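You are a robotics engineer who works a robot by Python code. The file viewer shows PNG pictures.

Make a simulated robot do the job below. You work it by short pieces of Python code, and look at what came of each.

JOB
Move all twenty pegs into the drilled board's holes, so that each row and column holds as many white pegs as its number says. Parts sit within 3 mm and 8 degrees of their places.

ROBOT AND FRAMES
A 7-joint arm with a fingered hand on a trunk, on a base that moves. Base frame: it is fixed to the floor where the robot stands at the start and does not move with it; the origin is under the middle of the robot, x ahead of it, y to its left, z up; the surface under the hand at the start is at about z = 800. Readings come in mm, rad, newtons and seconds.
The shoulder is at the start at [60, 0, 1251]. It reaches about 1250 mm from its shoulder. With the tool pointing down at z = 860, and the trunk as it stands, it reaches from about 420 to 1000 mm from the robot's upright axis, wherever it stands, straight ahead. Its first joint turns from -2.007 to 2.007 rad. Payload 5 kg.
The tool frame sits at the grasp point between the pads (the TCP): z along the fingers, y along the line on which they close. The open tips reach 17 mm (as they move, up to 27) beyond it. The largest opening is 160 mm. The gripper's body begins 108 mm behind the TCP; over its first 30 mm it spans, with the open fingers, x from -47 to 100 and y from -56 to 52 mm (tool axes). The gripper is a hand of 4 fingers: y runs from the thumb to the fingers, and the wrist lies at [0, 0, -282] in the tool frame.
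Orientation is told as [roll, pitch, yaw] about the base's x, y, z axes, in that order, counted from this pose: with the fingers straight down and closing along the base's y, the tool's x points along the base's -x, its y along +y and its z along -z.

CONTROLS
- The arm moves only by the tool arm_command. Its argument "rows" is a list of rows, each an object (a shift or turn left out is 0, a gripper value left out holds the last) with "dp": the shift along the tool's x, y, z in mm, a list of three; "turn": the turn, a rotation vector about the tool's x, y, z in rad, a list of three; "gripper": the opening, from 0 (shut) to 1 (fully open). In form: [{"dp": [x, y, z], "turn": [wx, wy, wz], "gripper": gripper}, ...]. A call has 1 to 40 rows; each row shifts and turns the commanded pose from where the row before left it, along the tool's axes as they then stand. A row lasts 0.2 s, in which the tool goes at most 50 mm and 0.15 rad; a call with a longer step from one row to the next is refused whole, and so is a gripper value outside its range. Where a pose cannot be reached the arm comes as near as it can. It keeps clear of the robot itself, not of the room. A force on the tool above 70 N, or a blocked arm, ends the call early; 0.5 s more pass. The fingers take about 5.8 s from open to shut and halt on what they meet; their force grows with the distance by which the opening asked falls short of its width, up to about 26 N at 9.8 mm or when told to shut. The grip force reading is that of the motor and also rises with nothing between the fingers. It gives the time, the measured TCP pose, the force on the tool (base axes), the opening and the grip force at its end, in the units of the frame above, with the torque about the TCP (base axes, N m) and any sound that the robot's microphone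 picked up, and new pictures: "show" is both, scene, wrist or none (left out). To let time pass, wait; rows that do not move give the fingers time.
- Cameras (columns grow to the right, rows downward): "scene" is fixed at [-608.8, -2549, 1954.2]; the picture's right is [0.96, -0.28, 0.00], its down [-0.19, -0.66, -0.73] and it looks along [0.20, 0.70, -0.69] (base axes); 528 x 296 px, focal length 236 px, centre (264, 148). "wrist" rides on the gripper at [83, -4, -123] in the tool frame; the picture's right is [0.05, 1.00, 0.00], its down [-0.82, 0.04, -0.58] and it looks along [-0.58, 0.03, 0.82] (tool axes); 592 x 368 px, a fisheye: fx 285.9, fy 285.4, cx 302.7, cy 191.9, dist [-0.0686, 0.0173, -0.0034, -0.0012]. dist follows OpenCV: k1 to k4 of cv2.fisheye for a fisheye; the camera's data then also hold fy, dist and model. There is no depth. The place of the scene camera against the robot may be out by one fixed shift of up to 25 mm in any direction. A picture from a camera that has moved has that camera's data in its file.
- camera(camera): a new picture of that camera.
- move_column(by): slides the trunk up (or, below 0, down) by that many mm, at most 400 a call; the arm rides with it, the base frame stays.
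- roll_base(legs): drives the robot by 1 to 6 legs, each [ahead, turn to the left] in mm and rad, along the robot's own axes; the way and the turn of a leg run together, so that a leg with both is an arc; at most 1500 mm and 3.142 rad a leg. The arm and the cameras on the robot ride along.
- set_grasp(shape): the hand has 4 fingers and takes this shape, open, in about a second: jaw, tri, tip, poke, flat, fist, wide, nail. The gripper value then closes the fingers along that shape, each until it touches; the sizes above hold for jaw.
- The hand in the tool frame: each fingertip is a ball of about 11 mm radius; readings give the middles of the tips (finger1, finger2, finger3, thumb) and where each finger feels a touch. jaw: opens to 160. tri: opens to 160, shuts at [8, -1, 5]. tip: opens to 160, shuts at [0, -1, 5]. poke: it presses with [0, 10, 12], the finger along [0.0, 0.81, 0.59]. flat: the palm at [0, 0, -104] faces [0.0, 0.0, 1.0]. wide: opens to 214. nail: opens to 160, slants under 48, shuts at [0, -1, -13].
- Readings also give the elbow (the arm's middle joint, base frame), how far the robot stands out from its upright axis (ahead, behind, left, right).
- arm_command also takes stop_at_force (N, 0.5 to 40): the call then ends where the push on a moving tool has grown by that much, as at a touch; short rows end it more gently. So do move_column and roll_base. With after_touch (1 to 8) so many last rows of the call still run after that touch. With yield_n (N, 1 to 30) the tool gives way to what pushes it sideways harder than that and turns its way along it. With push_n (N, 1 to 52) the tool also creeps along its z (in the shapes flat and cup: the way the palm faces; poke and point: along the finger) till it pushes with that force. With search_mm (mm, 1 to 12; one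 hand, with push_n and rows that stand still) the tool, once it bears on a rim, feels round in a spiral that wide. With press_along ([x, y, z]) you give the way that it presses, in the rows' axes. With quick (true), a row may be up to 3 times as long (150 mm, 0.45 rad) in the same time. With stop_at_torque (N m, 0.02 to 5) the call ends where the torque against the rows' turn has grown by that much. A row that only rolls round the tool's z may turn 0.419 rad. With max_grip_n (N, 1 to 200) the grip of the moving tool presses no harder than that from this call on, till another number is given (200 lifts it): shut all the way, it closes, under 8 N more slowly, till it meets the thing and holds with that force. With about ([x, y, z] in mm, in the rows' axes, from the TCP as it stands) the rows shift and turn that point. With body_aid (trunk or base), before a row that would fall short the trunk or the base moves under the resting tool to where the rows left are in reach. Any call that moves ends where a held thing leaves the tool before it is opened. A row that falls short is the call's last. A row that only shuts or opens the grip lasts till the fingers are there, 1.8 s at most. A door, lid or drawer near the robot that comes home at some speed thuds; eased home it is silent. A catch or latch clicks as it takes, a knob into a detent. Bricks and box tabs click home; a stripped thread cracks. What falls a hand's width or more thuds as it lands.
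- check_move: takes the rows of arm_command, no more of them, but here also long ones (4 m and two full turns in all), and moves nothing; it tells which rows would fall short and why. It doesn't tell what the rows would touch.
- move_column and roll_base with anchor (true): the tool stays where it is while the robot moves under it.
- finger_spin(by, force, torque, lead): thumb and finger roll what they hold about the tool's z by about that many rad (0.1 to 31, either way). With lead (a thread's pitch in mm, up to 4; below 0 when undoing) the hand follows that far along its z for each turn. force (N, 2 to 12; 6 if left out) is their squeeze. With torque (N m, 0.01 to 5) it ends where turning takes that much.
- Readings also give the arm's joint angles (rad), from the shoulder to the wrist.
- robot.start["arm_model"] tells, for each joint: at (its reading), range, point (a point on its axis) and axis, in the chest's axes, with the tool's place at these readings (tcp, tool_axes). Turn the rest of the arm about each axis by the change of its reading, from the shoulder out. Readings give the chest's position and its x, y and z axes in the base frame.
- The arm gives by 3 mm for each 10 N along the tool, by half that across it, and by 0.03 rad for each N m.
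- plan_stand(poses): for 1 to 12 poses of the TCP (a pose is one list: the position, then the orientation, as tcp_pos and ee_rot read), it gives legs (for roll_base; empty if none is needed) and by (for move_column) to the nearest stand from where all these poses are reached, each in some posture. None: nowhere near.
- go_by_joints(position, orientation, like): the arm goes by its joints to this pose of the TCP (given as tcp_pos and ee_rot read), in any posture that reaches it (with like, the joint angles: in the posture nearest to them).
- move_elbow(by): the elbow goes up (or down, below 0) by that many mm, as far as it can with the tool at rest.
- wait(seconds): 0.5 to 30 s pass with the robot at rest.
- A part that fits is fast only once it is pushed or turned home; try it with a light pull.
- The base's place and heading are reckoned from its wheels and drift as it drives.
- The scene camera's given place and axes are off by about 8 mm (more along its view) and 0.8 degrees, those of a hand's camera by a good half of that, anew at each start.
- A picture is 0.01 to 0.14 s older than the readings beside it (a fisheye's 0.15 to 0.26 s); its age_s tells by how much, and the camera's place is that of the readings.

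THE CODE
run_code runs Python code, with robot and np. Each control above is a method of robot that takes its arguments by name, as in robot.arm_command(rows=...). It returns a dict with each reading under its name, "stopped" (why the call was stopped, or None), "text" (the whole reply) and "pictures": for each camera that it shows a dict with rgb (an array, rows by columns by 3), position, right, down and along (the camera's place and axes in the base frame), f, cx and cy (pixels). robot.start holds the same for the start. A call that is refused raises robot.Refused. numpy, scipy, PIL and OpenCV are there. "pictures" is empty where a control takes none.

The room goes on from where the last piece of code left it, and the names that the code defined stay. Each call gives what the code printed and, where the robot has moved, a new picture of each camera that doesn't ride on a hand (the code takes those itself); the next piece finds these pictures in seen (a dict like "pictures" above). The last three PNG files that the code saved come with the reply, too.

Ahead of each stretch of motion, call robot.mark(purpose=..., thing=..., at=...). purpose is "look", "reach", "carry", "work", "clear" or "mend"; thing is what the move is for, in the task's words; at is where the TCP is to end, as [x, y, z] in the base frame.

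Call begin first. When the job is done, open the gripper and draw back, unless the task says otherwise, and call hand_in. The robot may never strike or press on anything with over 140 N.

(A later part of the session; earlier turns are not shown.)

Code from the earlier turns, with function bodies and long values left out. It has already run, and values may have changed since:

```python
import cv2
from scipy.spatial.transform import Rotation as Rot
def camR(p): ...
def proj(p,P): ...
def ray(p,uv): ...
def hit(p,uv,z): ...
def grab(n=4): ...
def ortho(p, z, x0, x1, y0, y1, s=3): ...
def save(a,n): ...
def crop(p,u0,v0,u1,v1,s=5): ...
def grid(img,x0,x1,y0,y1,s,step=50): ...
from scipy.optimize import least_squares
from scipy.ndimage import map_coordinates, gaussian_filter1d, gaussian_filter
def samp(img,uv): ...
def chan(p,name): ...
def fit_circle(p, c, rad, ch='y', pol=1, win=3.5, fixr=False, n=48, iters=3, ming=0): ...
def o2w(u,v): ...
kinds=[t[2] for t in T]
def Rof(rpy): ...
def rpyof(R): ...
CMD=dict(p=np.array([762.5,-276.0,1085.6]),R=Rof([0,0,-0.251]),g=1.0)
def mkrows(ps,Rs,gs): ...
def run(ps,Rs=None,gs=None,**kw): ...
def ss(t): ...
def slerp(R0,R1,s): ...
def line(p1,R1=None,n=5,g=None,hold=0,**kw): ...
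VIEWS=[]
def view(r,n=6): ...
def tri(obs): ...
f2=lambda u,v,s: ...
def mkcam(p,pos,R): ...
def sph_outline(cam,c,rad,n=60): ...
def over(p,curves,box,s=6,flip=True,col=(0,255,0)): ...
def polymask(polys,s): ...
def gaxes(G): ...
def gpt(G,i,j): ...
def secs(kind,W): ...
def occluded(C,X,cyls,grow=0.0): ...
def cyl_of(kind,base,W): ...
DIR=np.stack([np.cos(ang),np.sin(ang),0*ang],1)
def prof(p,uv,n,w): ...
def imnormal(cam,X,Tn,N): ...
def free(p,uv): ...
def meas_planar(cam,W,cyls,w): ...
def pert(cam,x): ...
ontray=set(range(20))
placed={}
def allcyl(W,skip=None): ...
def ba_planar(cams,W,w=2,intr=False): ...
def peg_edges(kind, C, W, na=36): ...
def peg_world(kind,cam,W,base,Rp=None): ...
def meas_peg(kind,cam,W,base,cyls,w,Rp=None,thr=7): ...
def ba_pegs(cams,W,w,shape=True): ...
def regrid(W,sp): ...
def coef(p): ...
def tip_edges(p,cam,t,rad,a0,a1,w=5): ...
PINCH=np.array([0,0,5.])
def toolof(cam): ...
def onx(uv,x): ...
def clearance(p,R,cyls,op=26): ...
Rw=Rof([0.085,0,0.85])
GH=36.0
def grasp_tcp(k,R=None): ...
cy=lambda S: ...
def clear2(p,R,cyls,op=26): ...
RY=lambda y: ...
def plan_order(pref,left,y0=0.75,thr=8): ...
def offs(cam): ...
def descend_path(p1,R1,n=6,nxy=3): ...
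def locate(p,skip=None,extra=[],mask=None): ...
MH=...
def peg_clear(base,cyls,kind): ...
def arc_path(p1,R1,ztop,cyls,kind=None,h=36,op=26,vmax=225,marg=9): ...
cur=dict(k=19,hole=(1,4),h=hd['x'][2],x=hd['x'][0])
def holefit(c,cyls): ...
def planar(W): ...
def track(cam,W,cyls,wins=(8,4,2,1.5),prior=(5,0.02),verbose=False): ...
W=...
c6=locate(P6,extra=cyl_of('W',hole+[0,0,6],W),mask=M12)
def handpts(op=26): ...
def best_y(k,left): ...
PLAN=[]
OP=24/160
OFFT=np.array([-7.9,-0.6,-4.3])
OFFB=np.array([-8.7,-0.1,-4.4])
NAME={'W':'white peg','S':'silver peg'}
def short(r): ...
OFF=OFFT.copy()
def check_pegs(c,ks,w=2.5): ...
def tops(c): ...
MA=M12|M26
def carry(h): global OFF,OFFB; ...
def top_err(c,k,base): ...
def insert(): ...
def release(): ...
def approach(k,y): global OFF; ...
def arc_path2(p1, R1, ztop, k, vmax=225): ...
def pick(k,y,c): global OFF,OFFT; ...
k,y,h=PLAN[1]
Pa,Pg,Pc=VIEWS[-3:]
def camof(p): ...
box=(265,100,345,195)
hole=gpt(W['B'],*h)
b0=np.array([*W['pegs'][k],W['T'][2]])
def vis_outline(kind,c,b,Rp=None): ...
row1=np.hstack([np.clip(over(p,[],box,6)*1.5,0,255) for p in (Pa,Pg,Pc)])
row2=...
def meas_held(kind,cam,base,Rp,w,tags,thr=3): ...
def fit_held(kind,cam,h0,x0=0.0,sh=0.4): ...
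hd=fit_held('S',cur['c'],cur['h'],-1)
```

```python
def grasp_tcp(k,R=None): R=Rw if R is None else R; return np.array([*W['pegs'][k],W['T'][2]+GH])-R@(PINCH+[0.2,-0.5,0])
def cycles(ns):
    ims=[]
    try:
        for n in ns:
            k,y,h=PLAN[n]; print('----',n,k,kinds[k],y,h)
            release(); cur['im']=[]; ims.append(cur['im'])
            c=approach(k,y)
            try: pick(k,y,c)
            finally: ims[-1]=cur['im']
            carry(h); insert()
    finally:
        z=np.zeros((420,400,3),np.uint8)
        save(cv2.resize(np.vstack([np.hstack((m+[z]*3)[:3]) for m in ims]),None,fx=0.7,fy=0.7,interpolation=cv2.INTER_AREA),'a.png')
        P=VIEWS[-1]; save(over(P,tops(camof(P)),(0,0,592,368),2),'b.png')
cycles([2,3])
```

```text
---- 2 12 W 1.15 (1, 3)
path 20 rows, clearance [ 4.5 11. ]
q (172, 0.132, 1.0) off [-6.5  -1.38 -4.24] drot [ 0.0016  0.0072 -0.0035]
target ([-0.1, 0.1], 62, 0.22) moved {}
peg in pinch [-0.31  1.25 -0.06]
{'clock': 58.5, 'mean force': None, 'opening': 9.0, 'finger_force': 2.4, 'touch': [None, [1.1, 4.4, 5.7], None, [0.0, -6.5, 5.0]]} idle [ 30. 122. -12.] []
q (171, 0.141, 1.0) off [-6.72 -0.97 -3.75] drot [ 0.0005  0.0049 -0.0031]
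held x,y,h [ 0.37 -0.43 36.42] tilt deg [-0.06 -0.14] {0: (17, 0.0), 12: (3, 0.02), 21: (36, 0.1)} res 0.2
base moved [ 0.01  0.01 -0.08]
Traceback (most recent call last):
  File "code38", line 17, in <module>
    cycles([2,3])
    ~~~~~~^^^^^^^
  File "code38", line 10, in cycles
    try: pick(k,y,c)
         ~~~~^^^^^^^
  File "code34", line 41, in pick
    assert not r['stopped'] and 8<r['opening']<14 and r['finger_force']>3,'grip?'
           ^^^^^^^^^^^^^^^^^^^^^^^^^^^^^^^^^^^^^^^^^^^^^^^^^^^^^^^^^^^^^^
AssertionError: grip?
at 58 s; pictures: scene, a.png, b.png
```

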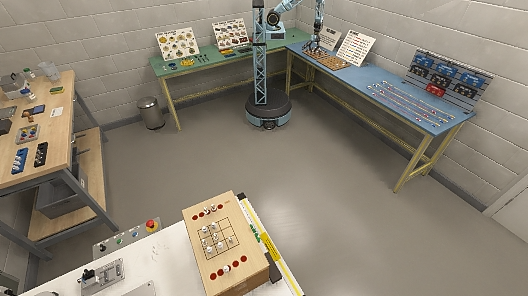

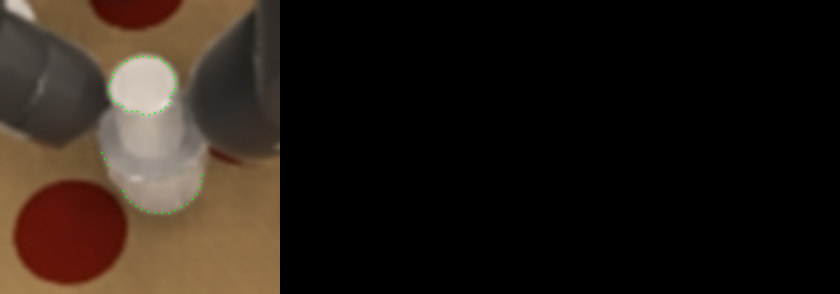

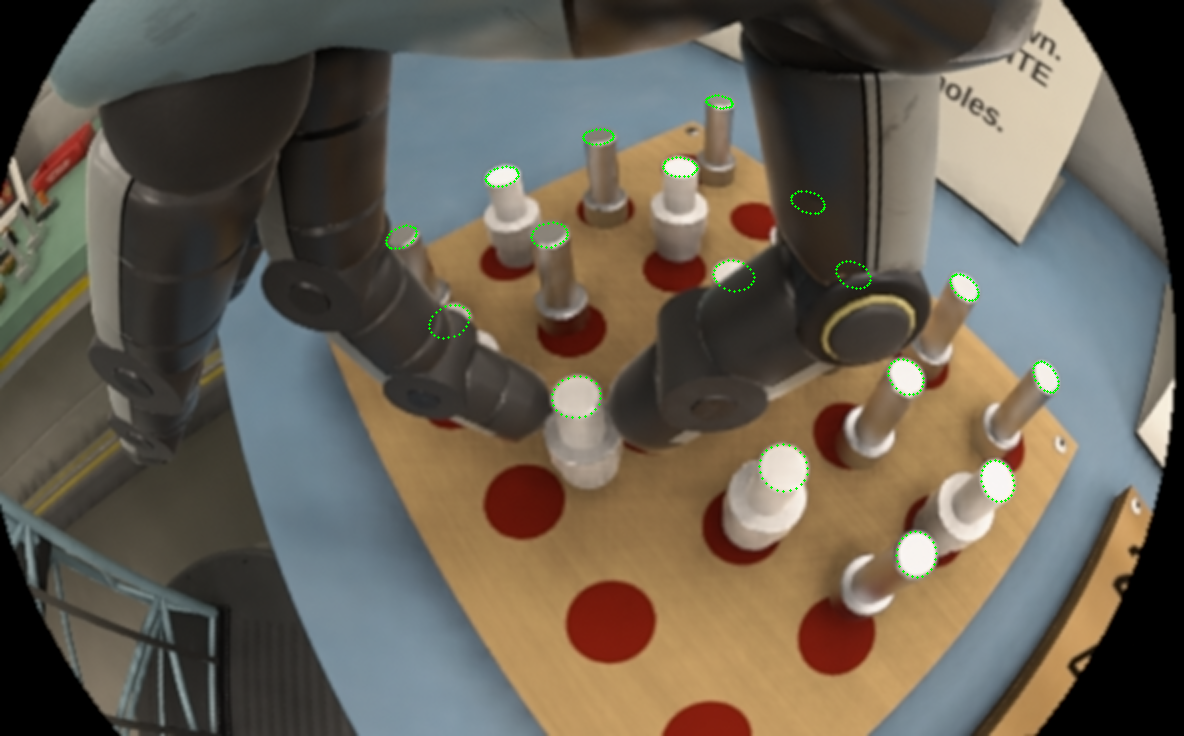

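```python
def pick(k,y,c,cont=False):
    global OFF,OFFT
    if cont: r=run([CMD['p']],None,None)
    else:
        o=offs(c); OFF=OFFT+(o-OFFT)*[0.8,0.8,0.3]; R1=RY(y); tgt=grasp_tcp(k,R1)-OFF
        r=run([tgt]*3,None,0.0,max_grip_n=8)
    if r['finger_force']<5: r=run([CMD['p']],None,None)
    short(r)
    P=view(r); c=locate(P,mask=MA); t,R=toolof(c); h=(t+R@PINCH)[2]-W['T'][2]
    hd=fit_held(kinds[k],c,h); OFF=offs(c); OFFT=0.6*OFFT+0.4*OFF
    cur.update(k=k,h=h-0.2,x=hd['x'][0]); cur['im']=[over(P,[hd['uv']],(255,95,355,200),4)]
    print('base moved',(hd['base']-[*W['pegs'][k],W['T'][2]]).round(2))
    assert not r['stopped'] and 8<r['opening']<14 and r['finger_force']>3,'grip?'
    ontray.discard(k); return r
k,y,h=PLAN[2]; pick(k,y,None,True); carry(h); insert(); save(np.hstack(cur['im']),'c.png')
cycles([3])
```

```text
{'clock': 59.2, 'mean force': [-0.11, -0.01, 0.81], 'opening': 8.3, 'finger_force': 8.1, 'touch': [None, [0.9, 4.5, 5.6], None, [0.4, -7.6, 5.1]]} idle [ 31. 111.  -4.] []
q (170, 0.14, 1.0) off [-7.07 -1.22 -3.39] drot [ 0.0015  0.0057 -0.0031]
held x,y,h [-0.02 -0.94 36.75] tilt deg [0.13 0.56] {0: (17, -0.17), 12: (3, 0.22), 21: (36, -0.01)} res 0.23
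base moved [-0.17  0.02 -0.08]
path 16 rows, clearance 12.3
{'clock': 63.1, 'mean force': [0.19, 0.05, -0.19], 'opening': 8.3, 'finger_force': 8.0, 'touch': [None, [1.8, 4.6, 4.9], None, [0.0, -7.3, 4.4]]} idle [30. 96.  4.] []
q (445, 0.069, 1.0) off [-8.38 -1.07 -4.94] drot [-0.0008 -0.0021 -0.0004]
held x,y,h [ 0.01 -0.94 36.56] tilt deg [0.08 0.15] {0: (17, -0.0), 12: (3, -0.18), 21: (36, 0.05)} res 0.18
base-hole [ 0.95 -1.11  5.01]
{'clock': 65.1, 'mean force': [0.02, -0.07, 3.41], 'opening': 8.3, 'finger_force': 8.0, 'touch': [None, [1.1, 4.6, 5.6], None, [-0.1, -8.2, 5.5]]} idle [30. 96.  4.] []
q (408, 0.084, 1.0) off [-7.89 -0.98 -3.36] drot [-0.0013 -0.0034 -0.0006]
pinch-hole [-0.12  0.66 27.22] depth 9.33 top err [0.85 0.55] 0.22
---- 3 16 W 0.85 (0, 2)
path 19 rows, clearance [ 4.7 11.3]
q (199, 0.057, 0.99) off [-5.25 -0.55 -3.94] drot [-0.0022 -0.0009 -0.0019]
target ([0.0, 0.1], 71, 0.29) moved {}
peg in pinch [ 1.72  0.88 -0.11]
{'clock': 71.9, 'mean force': [0.18, -0.17, 0.43], 'opening': 8.1, 'finger_force': 8.7, 'touch': [None, [0.9, 5.6, 6.1], None, [-0.4, -7.0, 5.2]]} idle [ 30. 124. -14.] []
q (198, 0.063, 0.99) off [-5.98 -0.1  -3.51] drot [-0.0024 -0.0012 -0.001 ]
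held x,y,h [-0.1  -0.08 36.39] tilt deg [-0.58  0.08] {0: (17, -0.02), 12: (3, -0.09), 21: (34, 0.35)} res 0.29
base moved [-0.5   0.64 -0.09]
path 16 rows, clearance 11.8
{'clock': 75.8, 'mean force': [-0.06, 0.12, -1.11], 'opening': 9.3, 'finger_force': 8.1, 'touch': [None, [0.0, 5.3, 6.1], None, [0.1, -7.2, 4.7]]} idle [30. 98.  5.] []
q (498, 0.065, 1.0) off [-8.47 -1.44 -5.11] drot [-0.0007 -0.0037 -0.0008]
held x,y,h [-0.1  -0.24 36.12] tilt deg [-0.37 -0.59] {0: (17, -0.01), 12: (3, -0.21), 21: (34, 0.15)} res 0.21
base-hole [ 0.7  -0.95  5.36]
{'clock': 77.8, 'mean force': [0.56, -0.12, 2.17], 'opening': 9.4, 'finger_force': 7.6, 'touch': [None, [0.5, 5.5, 5.0], None, [0.6, -6.5, 4.1]]} idle [30. 98.  5.] []
q (482, 0.053, 1.0) off [-7.8  -0.86 -3.84] drot [-0.0017 -0.0036 -0.0008]
pinch-hole [ 0.05  0.9  26.4 ] depth 9.7 top err [0.45 1.16] 0.28
at 78 s; pictures: scene, c.png, a.png, b.png
```

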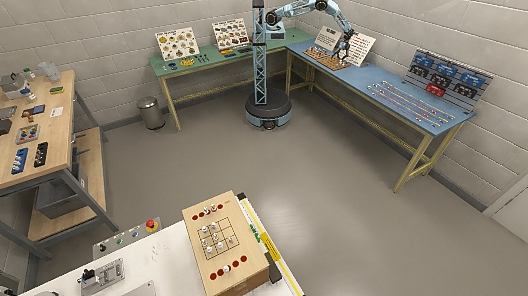

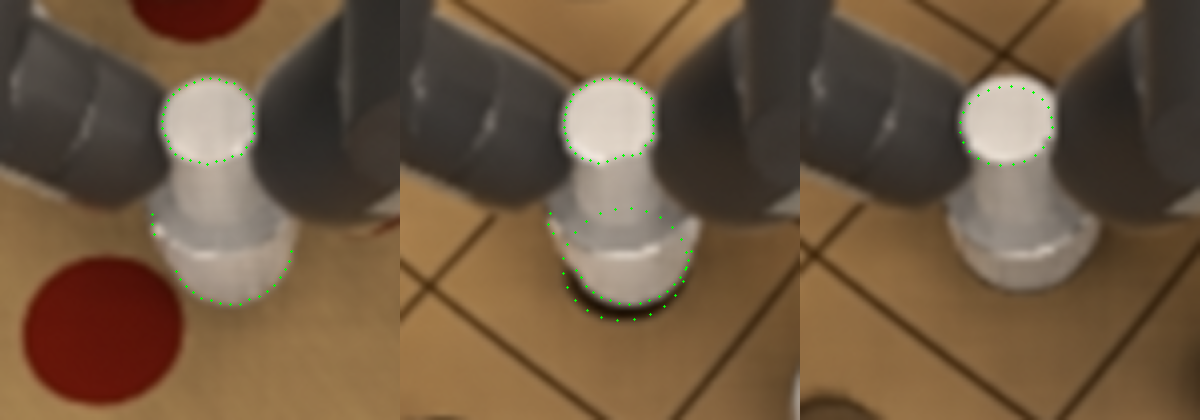

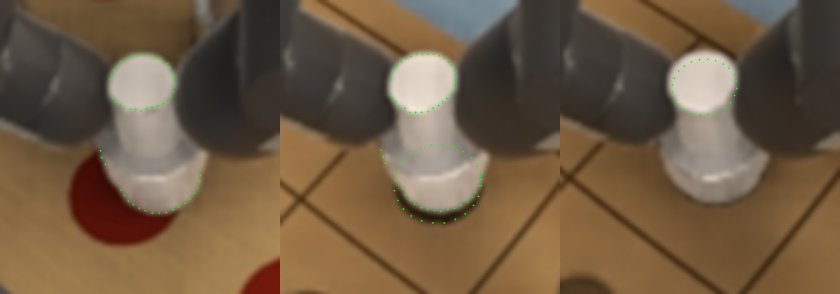

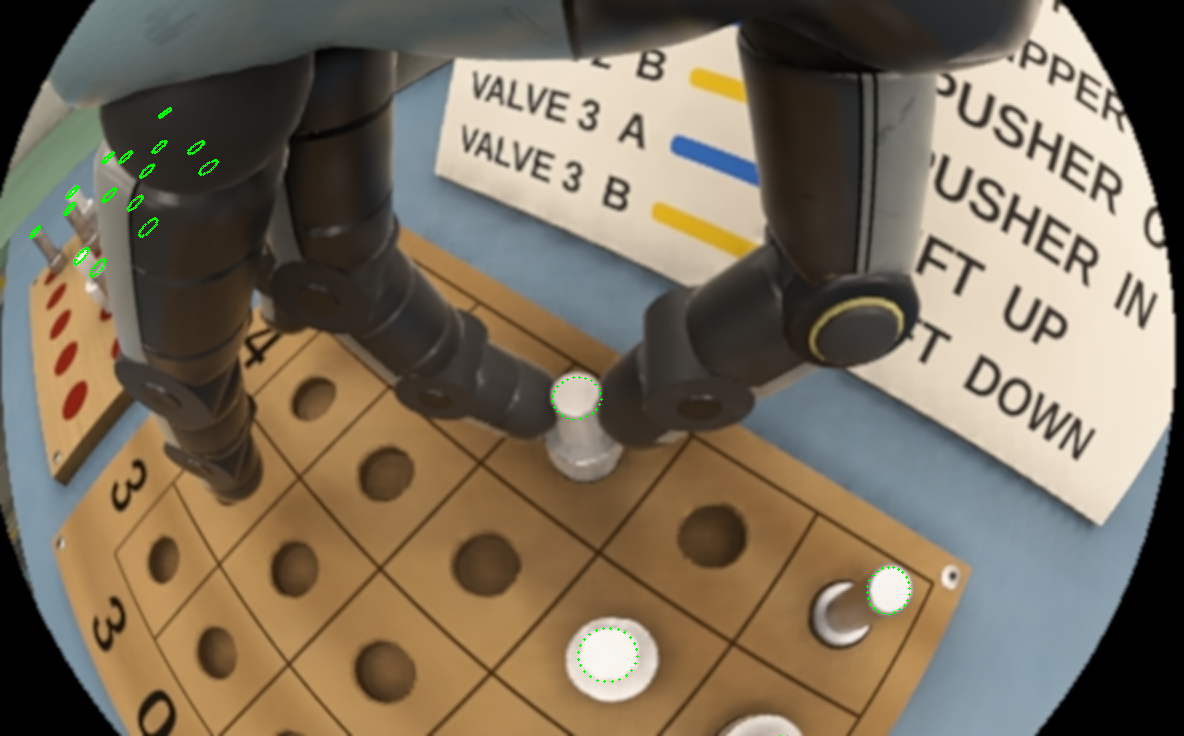

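```python
GH=35.4; OFFT[0]=-6.0
import inspect
def pick(k,y,c):
    global OFF,OFFT
    o=offs(c); OFF=OFFT+(o-OFFT)*[0.75,0.75,0.3]; R1=RY(y); tgt=grasp_tcp(k,R1)-OFF
    r=run([tgt]*3,None,0.0,max_grip_n=8)
    if r['finger_force']<5: r=run([CMD['p']],None,None)
    short(r)
    P=view(r); c=locate(P,mask=MA); t,R=toolof(c); h=(t+R@PINCH)[2]-W['T'][2]
    hd=fit_held(kinds[k],c,h); OFF=offs(c); OFFT=0.5*OFFT+0.5*OFF
    cur.update(k=k,h=h-0.2,x=hd['x'][0]); cur['im']=[over(P,[hd['uv']],(255,95,355,200),4)]
    print('base moved',(hd['base']-[*W['pegs'][k],W['T'][2]]).round(2))
    assert not r['stopped'] and 6.5<r['opening']<14 and r['finger_force']>3,'grip?'
    ontray.discard(k); return r
def carry(h):
    global OFF,OFFB
    k=cur['k']; hole=gpt(W['B'],*h); OFF=OFFB.copy(); cur['hole']=h
    tgt=hole+[0,0,6+cur['h']]-Rw@(PINCH+[-0.3,-0.5,0])-OFF
    robot.mark(purpose="carry",thing=NAME[kinds[k]],at=(tgt-[0,0,16]).tolist())
    OFF=OFFT.copy(); ps,Rs=arc_path(tgt,Rw,CMD['p'][2]+56,allcyl(W),kinds[k],op=12); OFF=OFFB.copy()
    r=run(ps+[tgt]*3,Rs+[Rw]*3); short(r)
    P=view(r); c=locate(P,extra=cyl_of(kinds[k],hole+[0,0,6],W),mask=MA); OFF=offs(c); OFFB=0.5*OFFB+0.5*OFF
    hd=fit_held(kinds[k],c,cur['h'],cur['x']); e=hd['base']-hole; print('base-hole',e.round(2)); cur.update(hd=hd,e=e,P=P,c=c)
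    cur['im'].append(over(P,[hd['uv'],proj(c,hole+W['B'][5]*DIR)],(255,95,355,200),4))
    assert not r['stopped'] and 6.5<r['opening']<14 and np.hypot(*e[:2])<4 and np.degrees(np.hypot(*hd['x'][3:]))<4 and hd['res']<0.55 and c['q'][2]>0.9,'carry?'
cycles([4,5,6])
```

```text
---- 4 11 S 0.75 (2, 4)
path 18 rows, clearance [4.8 8.7]
q (219, 0.074, 1.0) off [-6.34 -0.46 -3.53] drot [-0.0033  0.0004 -0.0027]
target ([-0.4, 0.5], 58, 0.36) moved {}
peg in pinch [-0.01 -0.78  0.08]
{'clock': 85.5, 'mean force': [0.0, 0.13, 0.17], 'opening': 7.7, 'finger_force': 7.7, 'touch': [None, [1.7, 6.2, 6.5], None, [0.4, -6.4, 4.5]]} idle [ 30. 107.  -2.] []
q (220, 0.075, 1.0) off [-6.31 -0.56 -4.64] drot [-0.0041  0.0002 -0.0024]
held x,y,h [-0.25 -0.43 34.37] tilt deg [-0.29  0.85] {0: (2, 0.05), 1: (18, -0.15), 11: (36, 0.04)} res 0.34
base moved [-0.28  0.09 -0.01]
path 19 rows, clearance 9.8
{'clock': 90.0, 'mean force': [-0.04, -0.19, -0.71], 'opening': 7.6, 'finger_force': 8.0, 'touch': [None, [1.0, 6.1, 6.3], None, [-0.3, -6.9, 4.9]]} idle [30. 97.  5.] []
q (367, 0.045, 1.0) off [-8.23 -1.29 -4.44] drot [ 0.002  -0.0019 -0.0001]
held x,y,h [-0.18 -0.12 34.24] tilt deg [-0.24  0.08] {0: (17, 0.11), 1: (18, -0.34), 11: (36, 0.27)} res 0.33
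base-hole [-0.13 -0.15  6.36]
{'clock': 92.0, 'mean force': [-0.04, 0.37, 4.11], 'opening': 7.7, 'finger_force': 8.0, 'touch': [None, [1.0, 5.8, 5.8], None, [0.3, -7.1, 4.8]]} idle [30. 97.  5.] []
q (322, 0.037, 1.0) off [-8.3  -0.85 -2.71] drot [ 0.0011 -0.0027 -0.0001]
pinch-hole [-0.23  0.53 24.98] depth 9.22 top err [0.45 1.35] 0.45
---- 5 10 W 0.8 (1, 2)
path 21 rows, clearance [ 4.7 11.6]
q (187, 0.104, 1.0) off [-5.74  0.69 -3.49] drot [-0.0034 -0.0011 -0.0045]
target ([0.1, -0.0], 58, 0.23) moved {}
peg in pinch [ 1.37 -1.11  0.61]
{'clock': 99.6, 'mean force': [0.13, -0.09, -0.04], 'opening': 8.4, 'finger_force': 7.3, 'touch': [None, [0.7, 6.4, 5.8], None, [0.3, -5.6, 4.6]]} idle [ 30. 124. -15.] []
q (191, 0.099, 0.99) off [-6.08 -0.45 -4.36] drot [-0.0034 -0.0015 -0.0045]
held x,y,h [-0.7   0.66 34.99] tilt deg [-0.85 -0.85] {0: (17, -0.02), 12: (2, 0.16), 21: (31, 0.01)} res 0.17
base moved [0.08 0.09 0.09]
path 17 rows, clearance 11.8
{'clock': 103.7, 'mean force': [0.07, 0.07, -0.22], 'opening': 9.9, 'finger_force': 7.8, 'touch': [None, [-0.7, 6.4, 5.0], None, [-0.3, -6.2, 4.9]]} idle [30. 96.  4.] []
q (444, 0.088, 1.0) off [-9.   -0.13 -4.5 ] drot [-0.0004  0.0002 -0.0009]
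held x,y,h [-1.09  0.31 34.82] tilt deg [-0.9  -0.43] {0: (17, -0.09), 12: (3, -0.3), 21: (31, 0.13)} res 0.21
base-hole [-0.45  1.66  6.19]
{'clock': 105.7, 'mean force': [0.39, 0.71, 3.43], 'opening': 10.0, 'finger_force': 7.7, 'touch': [None, [0.2, 6.4, 4.7], None, [1.6, -6.9, 3.7]]} idle [30. 96.  4.] []
q (410, 0.089, 1.0) off [-8.34 -0.6  -3.16] drot [-0.001   0.0003 -0.0008]
pinch-hole [-0.09 -0.95 25.14] depth 9.68 top err [0.66 0.55] 0.1
---- 6 15 S 0.8 (0, 3)
path 19 rows, clearance [ 3.1 10. ]
q (222, 0.069, 1.0) off [-6.63  0.24 -4.01] drot [-0.0025 -0.0004 -0.0005]
target ([-0.0, 0.1], 54, 0.35) moved {}
peg in pinch [ 0.37 -1.4   0.17]
{'clock': 113.8, 'mean force': [-0.05, -0.28, -0.04], 'opening': 8.5, 'finger_force': 8.2, 'touch': [None, [0.2, 5.8, 5.4], None, [-0.7, -6.7, 4.7]]} idle [ 30. 105.  -0.] []
q (221, 0.065, 1.0) off [-6.52  0.65 -4.17] drot [-0.0022 -0.0009 -0.0001]
held x,y,h [-0.18 -0.3  35.4 ] tilt deg [0.64 0.87] {1: (21, -0.22), 11: (36, -0.09)} res 0.4
base moved [-0.43  1.4   0.03]
path 20 rows, clearance 11.9
{'clock': 118.6, 'mean force': [0.35, -0.27, -0.03], 'opening': 8.5, 'finger_force': 7.9, 'touch': [None, [-0.7, 7.0, 6.0], None, [-0.3, -6.9, 4.9]]} idle [ 30. 100.   3.] []
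q (463, 0.03, 1.0) off [-8.32 -1.7  -5.15] drot [0.0041 0.0002 0.0016]
held x,y,h [-0.47 -0.15 35.27] tilt deg [-0.09  0.53] {0: (15, 0.12), 1: (20, -0.32), 11: (36, 0.32)} res 0.36
base-hole [-0.11 -0.73  5.43]
{'clock': 120.6, 'mean force': [-0.14, 0.39, 3.02], 'opening': 8.5, 'finger_force': 7.6, 'touch': [None, [1.0, 5.5, 5.5], None, [-0.2, -7.1, 5.2]]} idle [ 30. 100.   3.] []
q (421, 0.029, 1.0) off [-8.36 -1.5  -3.93] drot [ 0.0038 -0.0002  0.0015]
pinch-hole [-0.14 -0.   25.5 ] depth 9.75 top err [0.47 0.76] 0.51
at 121 s; pictures: scene, a.png, b.png
```

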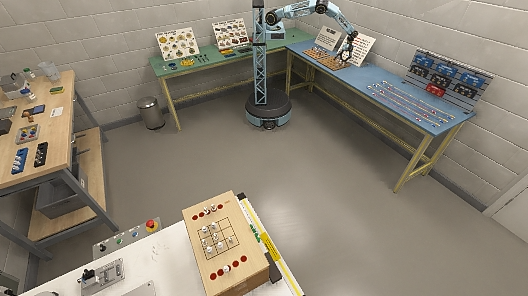

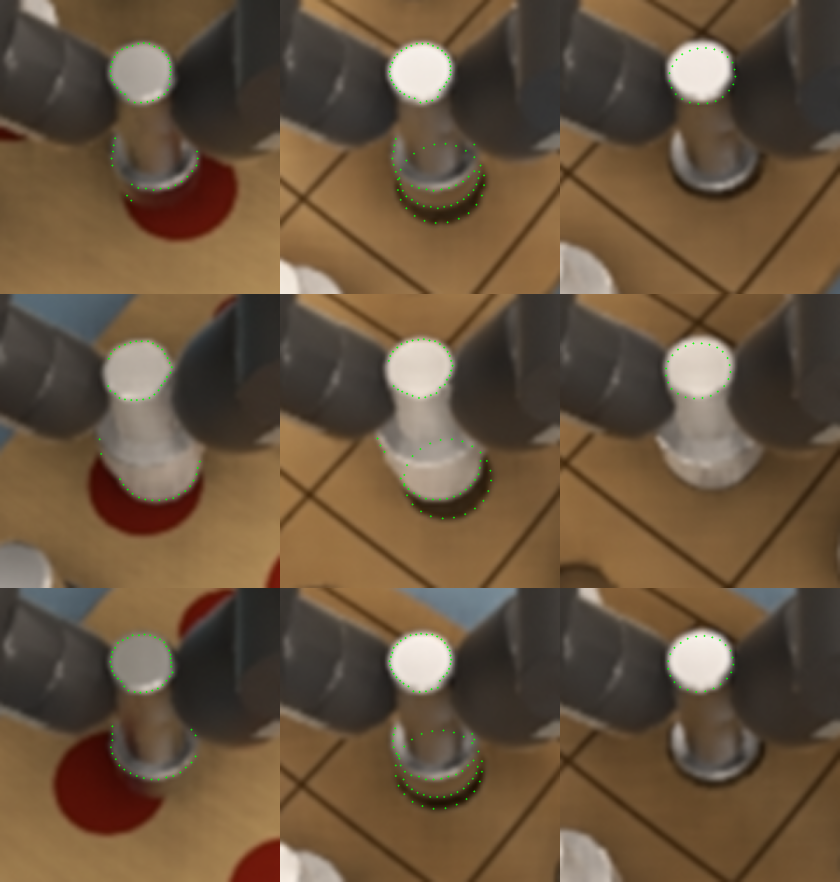

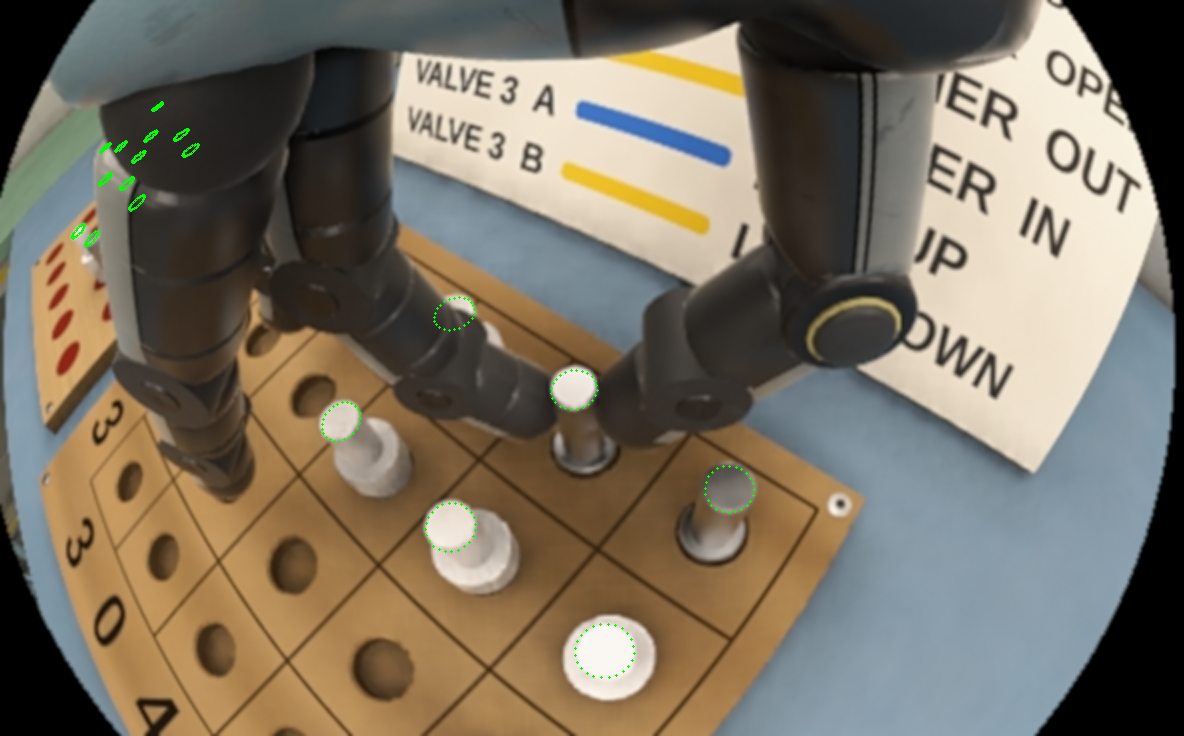

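```python
cycles([7,8,9])
```

```text
---- 7 6 W 1.3 (2, 2)
path 19 rows, clearance [4.7 7.2]
q (192, 0.101, 1.0) off [-5.14 -0.05 -4.72] drot [ 0.0047 -0.0009 -0.0041]
target ([-0.2, -0.2], 67, 0.21) moved {}
peg in pinch [ 0.39  0.71 -0.41]
{'clock': 128.5, 'mean force': [-0.08, 0.02, 0.02], 'opening': 9.1, 'finger_force': 7.8, 'touch': [None, [-0.1, 5.6, 5.4], None, [0.0, -7.1, 5.0]]} idle [ 30. 104.  -0.] []
q (194, 0.102, 1.0) off [-6.18 -0.44 -4.22] drot [ 0.0034 -0.0021 -0.0046]
held x,y,h [-1.23  0.03 35.55] tilt deg [-0.33 -0.01] {0: (17, -0.08), 12: (3, -0.38), 21: (35, 0.19)} res 0.21
base moved [-0.86  0.9   0.04]
path 16 rows, clearance 7.7
{'clock': 132.5, 'mean force': [-0.03, 0.04, 0.14], 'opening': 9.1, 'finger_force': 8.4, 'touch': [None, [0.0, 6.4, 5.0], None, [-0.1, -6.7, 5.2]]} idle [30. 96.  5.] []
q (454, 0.063, 1.0) off [-8.04 -1.22 -5.58] drot [-0.0022  0.0013  0.0001]
held x,y,h [-1.23  0.01 35.4 ] tilt deg [-0.73  0.44] {0: (17, -0.11), 12: (3, -0.41), 21: (35, 0.2)} res 0.2
base-hole [0.43 0.55 5.3 ]
{'clock': 134.5, 'mean force': [0.44, -0.04, 0.29], 'opening': 9.1, 'finger_force': 8.1, 'touch': [None, [-0.5, 5.8, 4.9], None, [-0.2, -6.7, 4.7]]} idle [30. 96.  5.] []
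q (429, 0.072, 1.0) off [-8.46 -0.71 -4.14] drot [-0.0026  0.0012  0.0003]
pinch-hole [-0.96  0.02 25.83] depth 9.55 top err [0.14 1.21] 0.11
---- 8 5 S 0.8 (2, 3)
path 19 rows, clearance [ 4.7 11.3]
q (181, 0.071, 0.99) off [-6.48  0.25 -3.85] drot [-0.0038  0.0031 -0.004 ]
target ([0.2, -0.1], 64, 0.31) moved {}
peg in pinch [ 0.34 -1.    0.33]
{'clock': 142.3, 'mean force': [-0.23, -0.29, -0.29], 'opening': 7.3, 'finger_force': 7.2, 'touch': [None, [-0.2, 6.1, 6.6], None, [-0.2, -7.1, 5.4]]} idle [ 30. 108.  -2.] []
q (180, 0.07, 0.99) off [-6.76 -0.45 -3.83] drot [-0.0041  0.0025 -0.0042]
held x,y,h [-0.79 -0.1  35.66] tilt deg [ 0.64 -0.13] {0: (5, 0.5), 1: (20, -0.26), 11: (36, -0.05)} res 0.5
base moved [0.15 0.79 0.05]
path 20 rows, clearance 12.0
{'clock': 147.0, 'mean force': [-0.14, 0.28, -0.18], 'opening': 7.3, 'finger_force': 7.6, 'touch': [None, [-0.5, 5.5, 6.3], None, [-0.2, -7.0, 5.2]]} idle [ 30. 102.   2.] []
q (393, 0.037, 1.0) off [-8.84 -0.6  -4.58] drot [-0.0006  0.0011 -0.0021]
held x,y,h [-1.05 -0.09 35.54] tilt deg [-0.66 -0.27] {0: (16, 0.02), 1: (22, -0.18), 11: (36, 0.23)} res 0.32
base-hole [-0.21  1.02  6.65]
{'clock': 149.0, 'mean force': [-0.31, 0.12, 4.1], 'opening': 7.8, 'finger_force': 8.4, 'touch': [None, [0.1, 5.7, 5.9], None, [0.2, -6.1, 4.7]]} idle [ 30. 102.   2.] []
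q (344, 0.059, 1.0) off [-8.38 -0.81 -2.79] drot [-0.0014  0.0004 -0.0019]
pinch-hole [-0.47 -0.53 26.34] depth 9.18 top err [0.61 1.31] 0.44
---- 9 0 S 0.8 (3, 3)
path 20 rows, clearance [ 4.6 10.7]
q (146, 0.075, 1.0) off [-6.05 -0.78 -4.5 ] drot [-0.0034 -0.0033 -0.0057]
target ([0.1, 0.2], 65, 0.36) moved {}
peg in pinch [ 0.19  0.19 -0.42]
{'clock': 158.1, 'mean force': [0.08, 0.28, -0.14], 'opening': 9.7, 'finger_force': 8.0, 'touch': [None, [0.2, 5.2, 4.7], None, [-0.2, -7.2, 3.3]]} idle [ 30. 104.   0.] []
q (146, 0.099, 1.0) off [-6.46 -0.82 -4.57] drot [-0.0027 -0.0044 -0.0055]
held x,y,h [-0.79 -0.52 35.  ] tilt deg [-0.08  1.26] {1: (23, -0.13), 11: (36, 0.07)} res 0.3
base moved [-0.36  0.49  0.01]
path 19 rows, clearance 11.8
{'clock': 162.7, 'mean force': [0.13, 0.0, -0.31], 'opening': 9.6, 'finger_force': 8.2, 'touch': [None, [-0.4, 4.4, 5.2], None, [0.4, -7.5, 3.8]]} idle [30. 95.  5.] []
q (345, 0.027, 0.99) off [-8.32 -0.93 -5.33] drot [-0.0022 -0.0003 -0.0022]
held x,y,h [-0.83 -0.53 34.86] tilt deg [-0.09  0.85] {0: (16, 0.07), 1: (22, -0.29), 11: (36, 0.18)} res 0.29
base-hole [0.09 0.29 5.55]
{'clock': 164.7, 'mean force': [-0.5, 0.18, 2.49], 'opening': 9.6, 'finger_force': 7.6, 'touch': [None, [-0.1, 5.2, 4.9], None, [0.4, -7.6, 3.2]]} idle [30. 95.  5.] []
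q (310, 0.019, 1.0) off [-8.53 -0.53 -3.65] drot [-0.0022 -0.0005 -0.0024]
pinch-hole [-0.63  0.18 25.58] depth 9.26 top err [0.74 1.19] 0.37
at 165 s; pictures: scene, a.png, b.png
```

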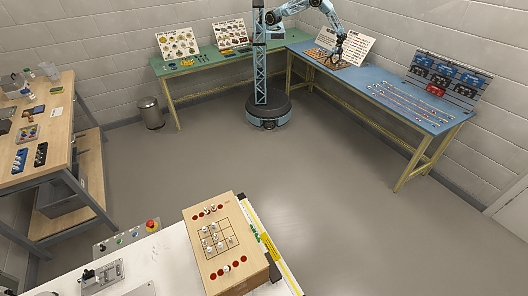

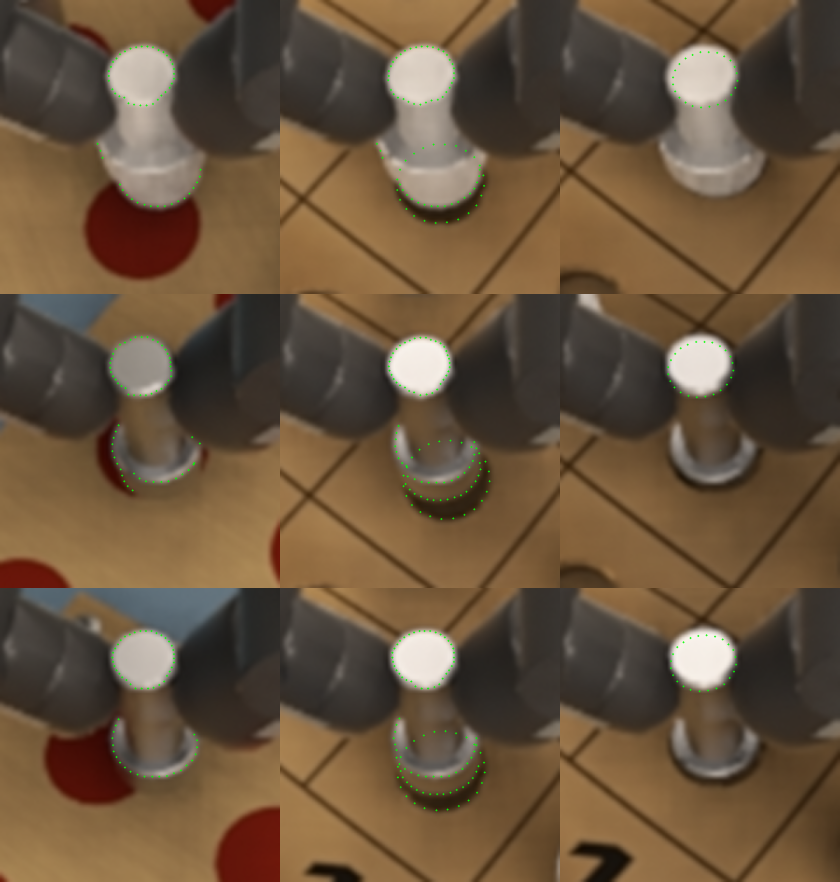

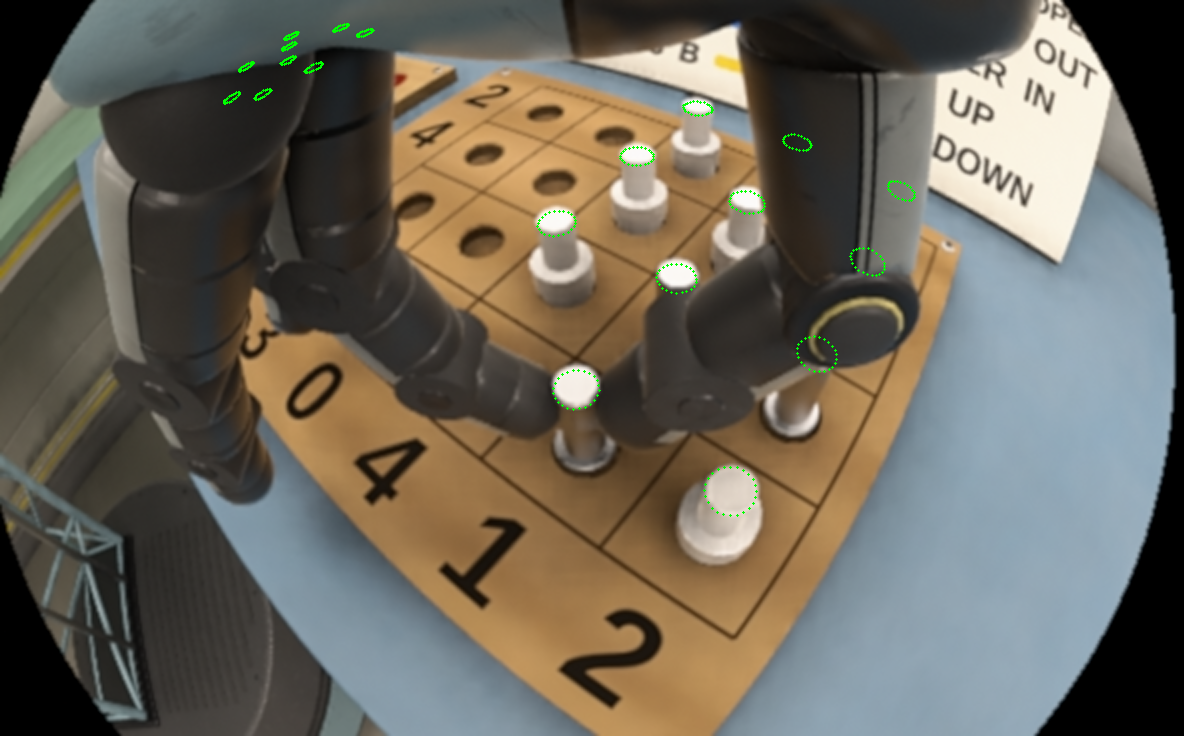

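```python
cycles([10,11,12])
```

```text
---- 10 1 W 0.8 (3, 2)
path 18 rows, clearance [ 4.7 10.8]
q (218, 0.101, 0.97) off [-5.53  0.29 -4.34] drot [-0.0037 -0.0039 -0.0039]
target ([-0.1, -0.1], 49, 0.26) moved {}
peg in pinch [ 1.47 -0.41 -0.04]
{'clock': 171.4, 'mean force': [-0.23, -0.09, 0.11], 'opening': 7.1, 'finger_force': 6.7, 'touch': [None, [-0.3, 4.8, 6.4], None, [-0.8, -7.5, 5.7]]} idle [ 30. 124. -15.] []
q (223, 0.109, 0.98) off [-6.    0.06 -4.39] drot [-0.0046 -0.0038 -0.0039]
held x,y,h [ 0.13 -0.39 35.37] tilt deg [-0.2  -0.18] {0: (15, -0.16), 12: (2, 0.38), 21: (34, 0.05)} res 0.2
base moved [-0.16 -0.01 -0.04]
path 17 rows, clearance 11.9
{'clock': 175.5, 'mean force': [-0.04, -0.16, -0.08], 'opening': 10.0, 'finger_force': 7.8, 'touch': [None, [0.1, 5.1, 5.2], None, [-0.3, -6.0, 4.2]]} idle [30. 94.  5.] []
q (383, 0.043, 1.0) off [-7.86 -0.69 -5.72] drot [ 0.0017 -0.0016 -0.0042]
held x,y,h [-0.23 -0.74 35.16] tilt deg [1.18 1.5 ] {0: (17, -0.01), 12: (3, -0.58), 21: (36, 0.19)} res 0.19
base-hole [-0.21  0.73  5.38]
{'clock': 177.5, 'mean force': [0.18, -0.04, 2.09], 'opening': 9.9, 'finger_force': 8.2, 'touch': [None, [-0.2, 5.2, 5.0], None, [0.7, -6.4, 4.1]]} idle [30. 94.  5.] []
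q (363, 0.022, 1.0) off [-8.   -0.44 -3.77] drot [ 0.0008 -0.0013 -0.004 ]
pinch-hole [ 0.07 -0.16 26.16] depth 9.0 top err [1.15 0.14] 0.21
---- 11 8 S 0.95 (0, 1)
path 15 rows, clearance [3.9 9.6]
q (259, 0.121, 0.99) off [-7.21 -0.57 -3.6 ] drot [ 0.0022 -0.0043  0.0018]
target ([-0.2, -0.1], 64, 0.4) moved {}
peg in pinch [-0.61 -1.16  0.7 ]
{'clock': 184.6, 'mean force': [0.08, -0.24, 0.26], 'opening': 9.0, 'finger_force': 8.6, 'touch': [None, [1.0, 6.7, 4.8], None, [1.2, -6.5, 4.6]]} idle [ 30. 103.   1.] []
q (253, 0.134, 1.0) off [-7.14 -0.86 -4.22] drot [ 0.0016 -0.005   0.0014]
held x,y,h [ 0.08  0.58 35.33] tilt deg [-1.56 -0.91] {0: (1, 0.78), 1: (23, -0.13), 11: (29, -0.0)} res 0.22
base moved [-0.42 -0.61  0.08]
path 12 rows, clearance 10.7
{'clock': 187.8, 'mean force': [-0.37, 0.11, -0.17], 'opening': 9.4, 'finger_force': 8.3, 'touch': [None, [1.6, 7.1, 5.5], None, [0.5, -5.4, 4.9]]} idle [30. 95.  4.] []
q (397, 0.069, 1.0) off [-7.35 -2.63 -4.54] drot [ 0.0024 -0.0033 -0.0011]
held x,y,h [ 0.06  0.77 35.14] tilt deg [-1.13 -0.82] {0: (15, 0.17), 1: (21, -0.23), 11: (30, 0.16)} res 0.28
base-hole [ 0.11 -1.95  7.  ]
{'clock': 189.8, 'mean force': [1.25, -0.87, 4.69], 'opening': 10.2, 'finger_force': 7.9, 'touch': [None, [1.5, 6.2, 5.3], None, [1.6, -5.6, 4.7]]} idle [30. 95.  4.] []
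q (395, 0.069, 1.0) off [-7.66 -1.53 -2.71] drot [ 0.0007 -0.0043 -0.0014]
pinch-hole [-0.19  1.32 25.89] depth 9.25 top err [-0.19  2.69] 0.38
Traceback (most recent call last):
  File "code42", line 1, in <module>
    cycles([10,11,12])
    ~~~~~~^^^^^^^^^^^^
  File "code38", line 12, in cycles
    carry(h); insert()
              ~~~~~~^^
  File "code33", line 38, in insert
    assert not r['stopped'] and np.hypot(*x)<2.3 and cur['h']-d[2]>8.5,'insert?'
           ^^^^^^^^^^^^^^^^^^^^^^^^^^^^^^^^^^^^^^^^^^^^^^^^^^^^^^^^^^^
AssertionError: insert?
at 190 s; pictures: scene, a.png, b.png
```

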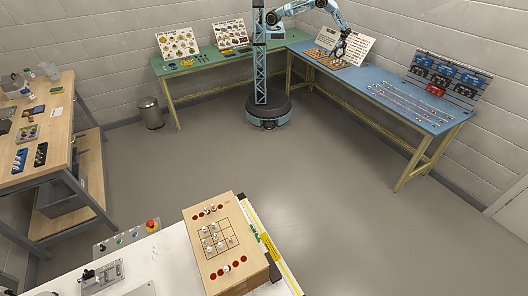

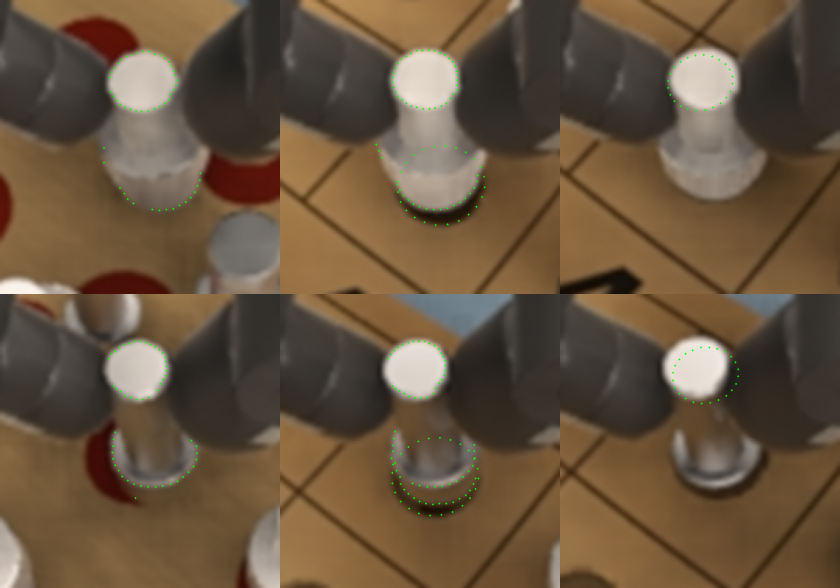

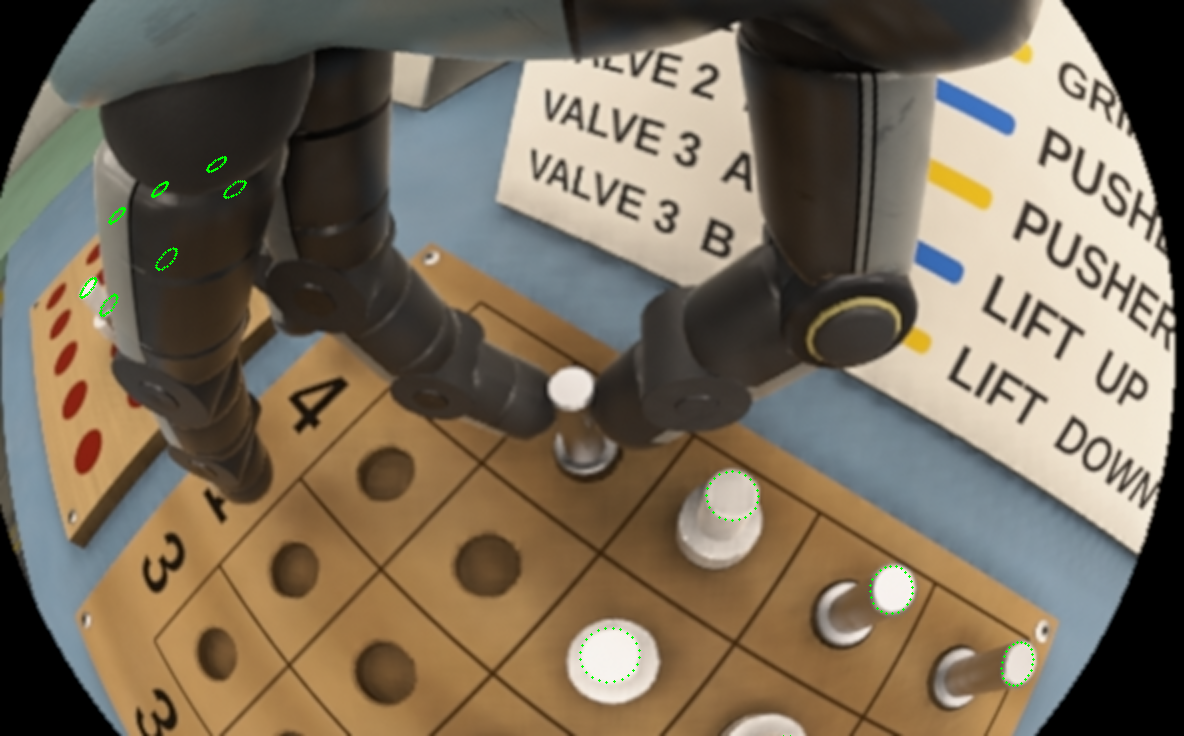

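```python
placed[cur['hole']]=cur['k']
robot.mark(purpose="clear",thing="silver peg",at=(CMD['p']+[0.3,-1,0]).tolist())
r=run([CMD['p']+[0.3,-1.0,0]]*2,None,OP); short(r)
P=view(r); c=locate(P,mask=MA); print(top_err(c,cur['k'],gpt(W['B'],*cur['hole'])-[0,0,10]))
save(over(P,tops(c),(150,30,400,220),5),'b.png')
```

```text
{'clock': 190.7, 'mean force': None, 'opening': 13.2, 'finger_force': 0.1, 'touch': None} idle [30. 95.  4.] []
q (393, 0.065, 1.0) off [-8.14 -1.45 -4.81] drot [ 0.0017 -0.003  -0.0011]
(array([-1.69914814,  0.82942834]), 0.23595137526046892)
at 191 s; pictures: scene, b.png
```

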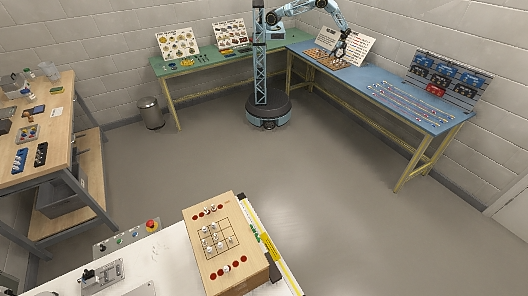

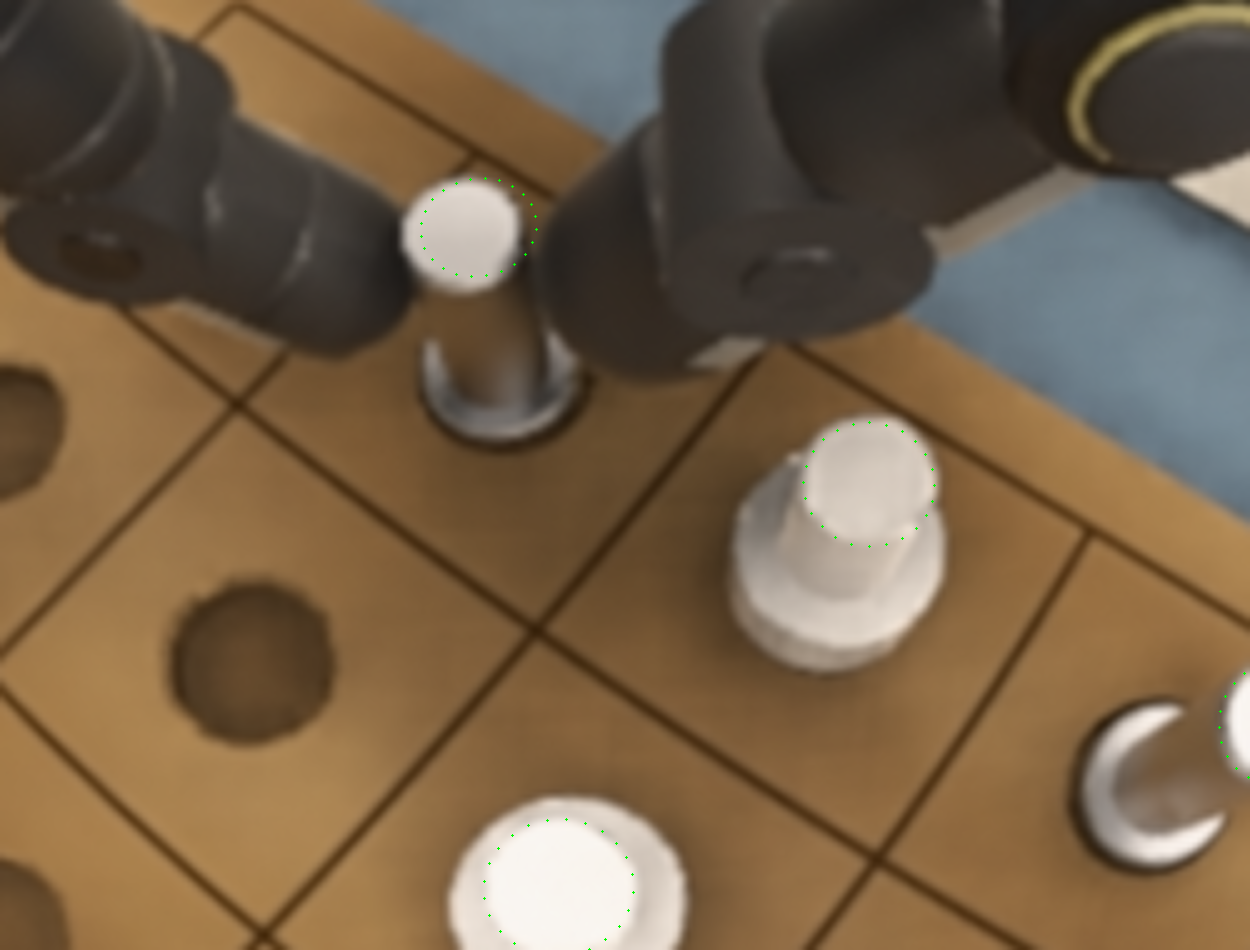

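```python
r=run([CMD['p']]*2,None,OP); short(r)
P=view(r); c=locate(P,mask=MA); print(top_err(c,cur['k'],gpt(W['B'],*cur['hole'])-[0,0,10]))
save(over(P,tops(c),(150,30,400,220),4),'b.png')
```

```text
{'clock': 191.8, 'mean force': [-0.26, -0.2, 0.11], 'opening': 24.4, 'finger_force': 0.0, 'touch': None} idle [ 30. 125. -15.] []
q (387, 0.061, 1.0) off [-8.14 -1.6  -4.9 ] drot [ 0.0021 -0.0033 -0.0012]
(array([0.61009814, 1.29513226]), 0.24484695024176867)
at 192 s; pictures: scene, b.png
```

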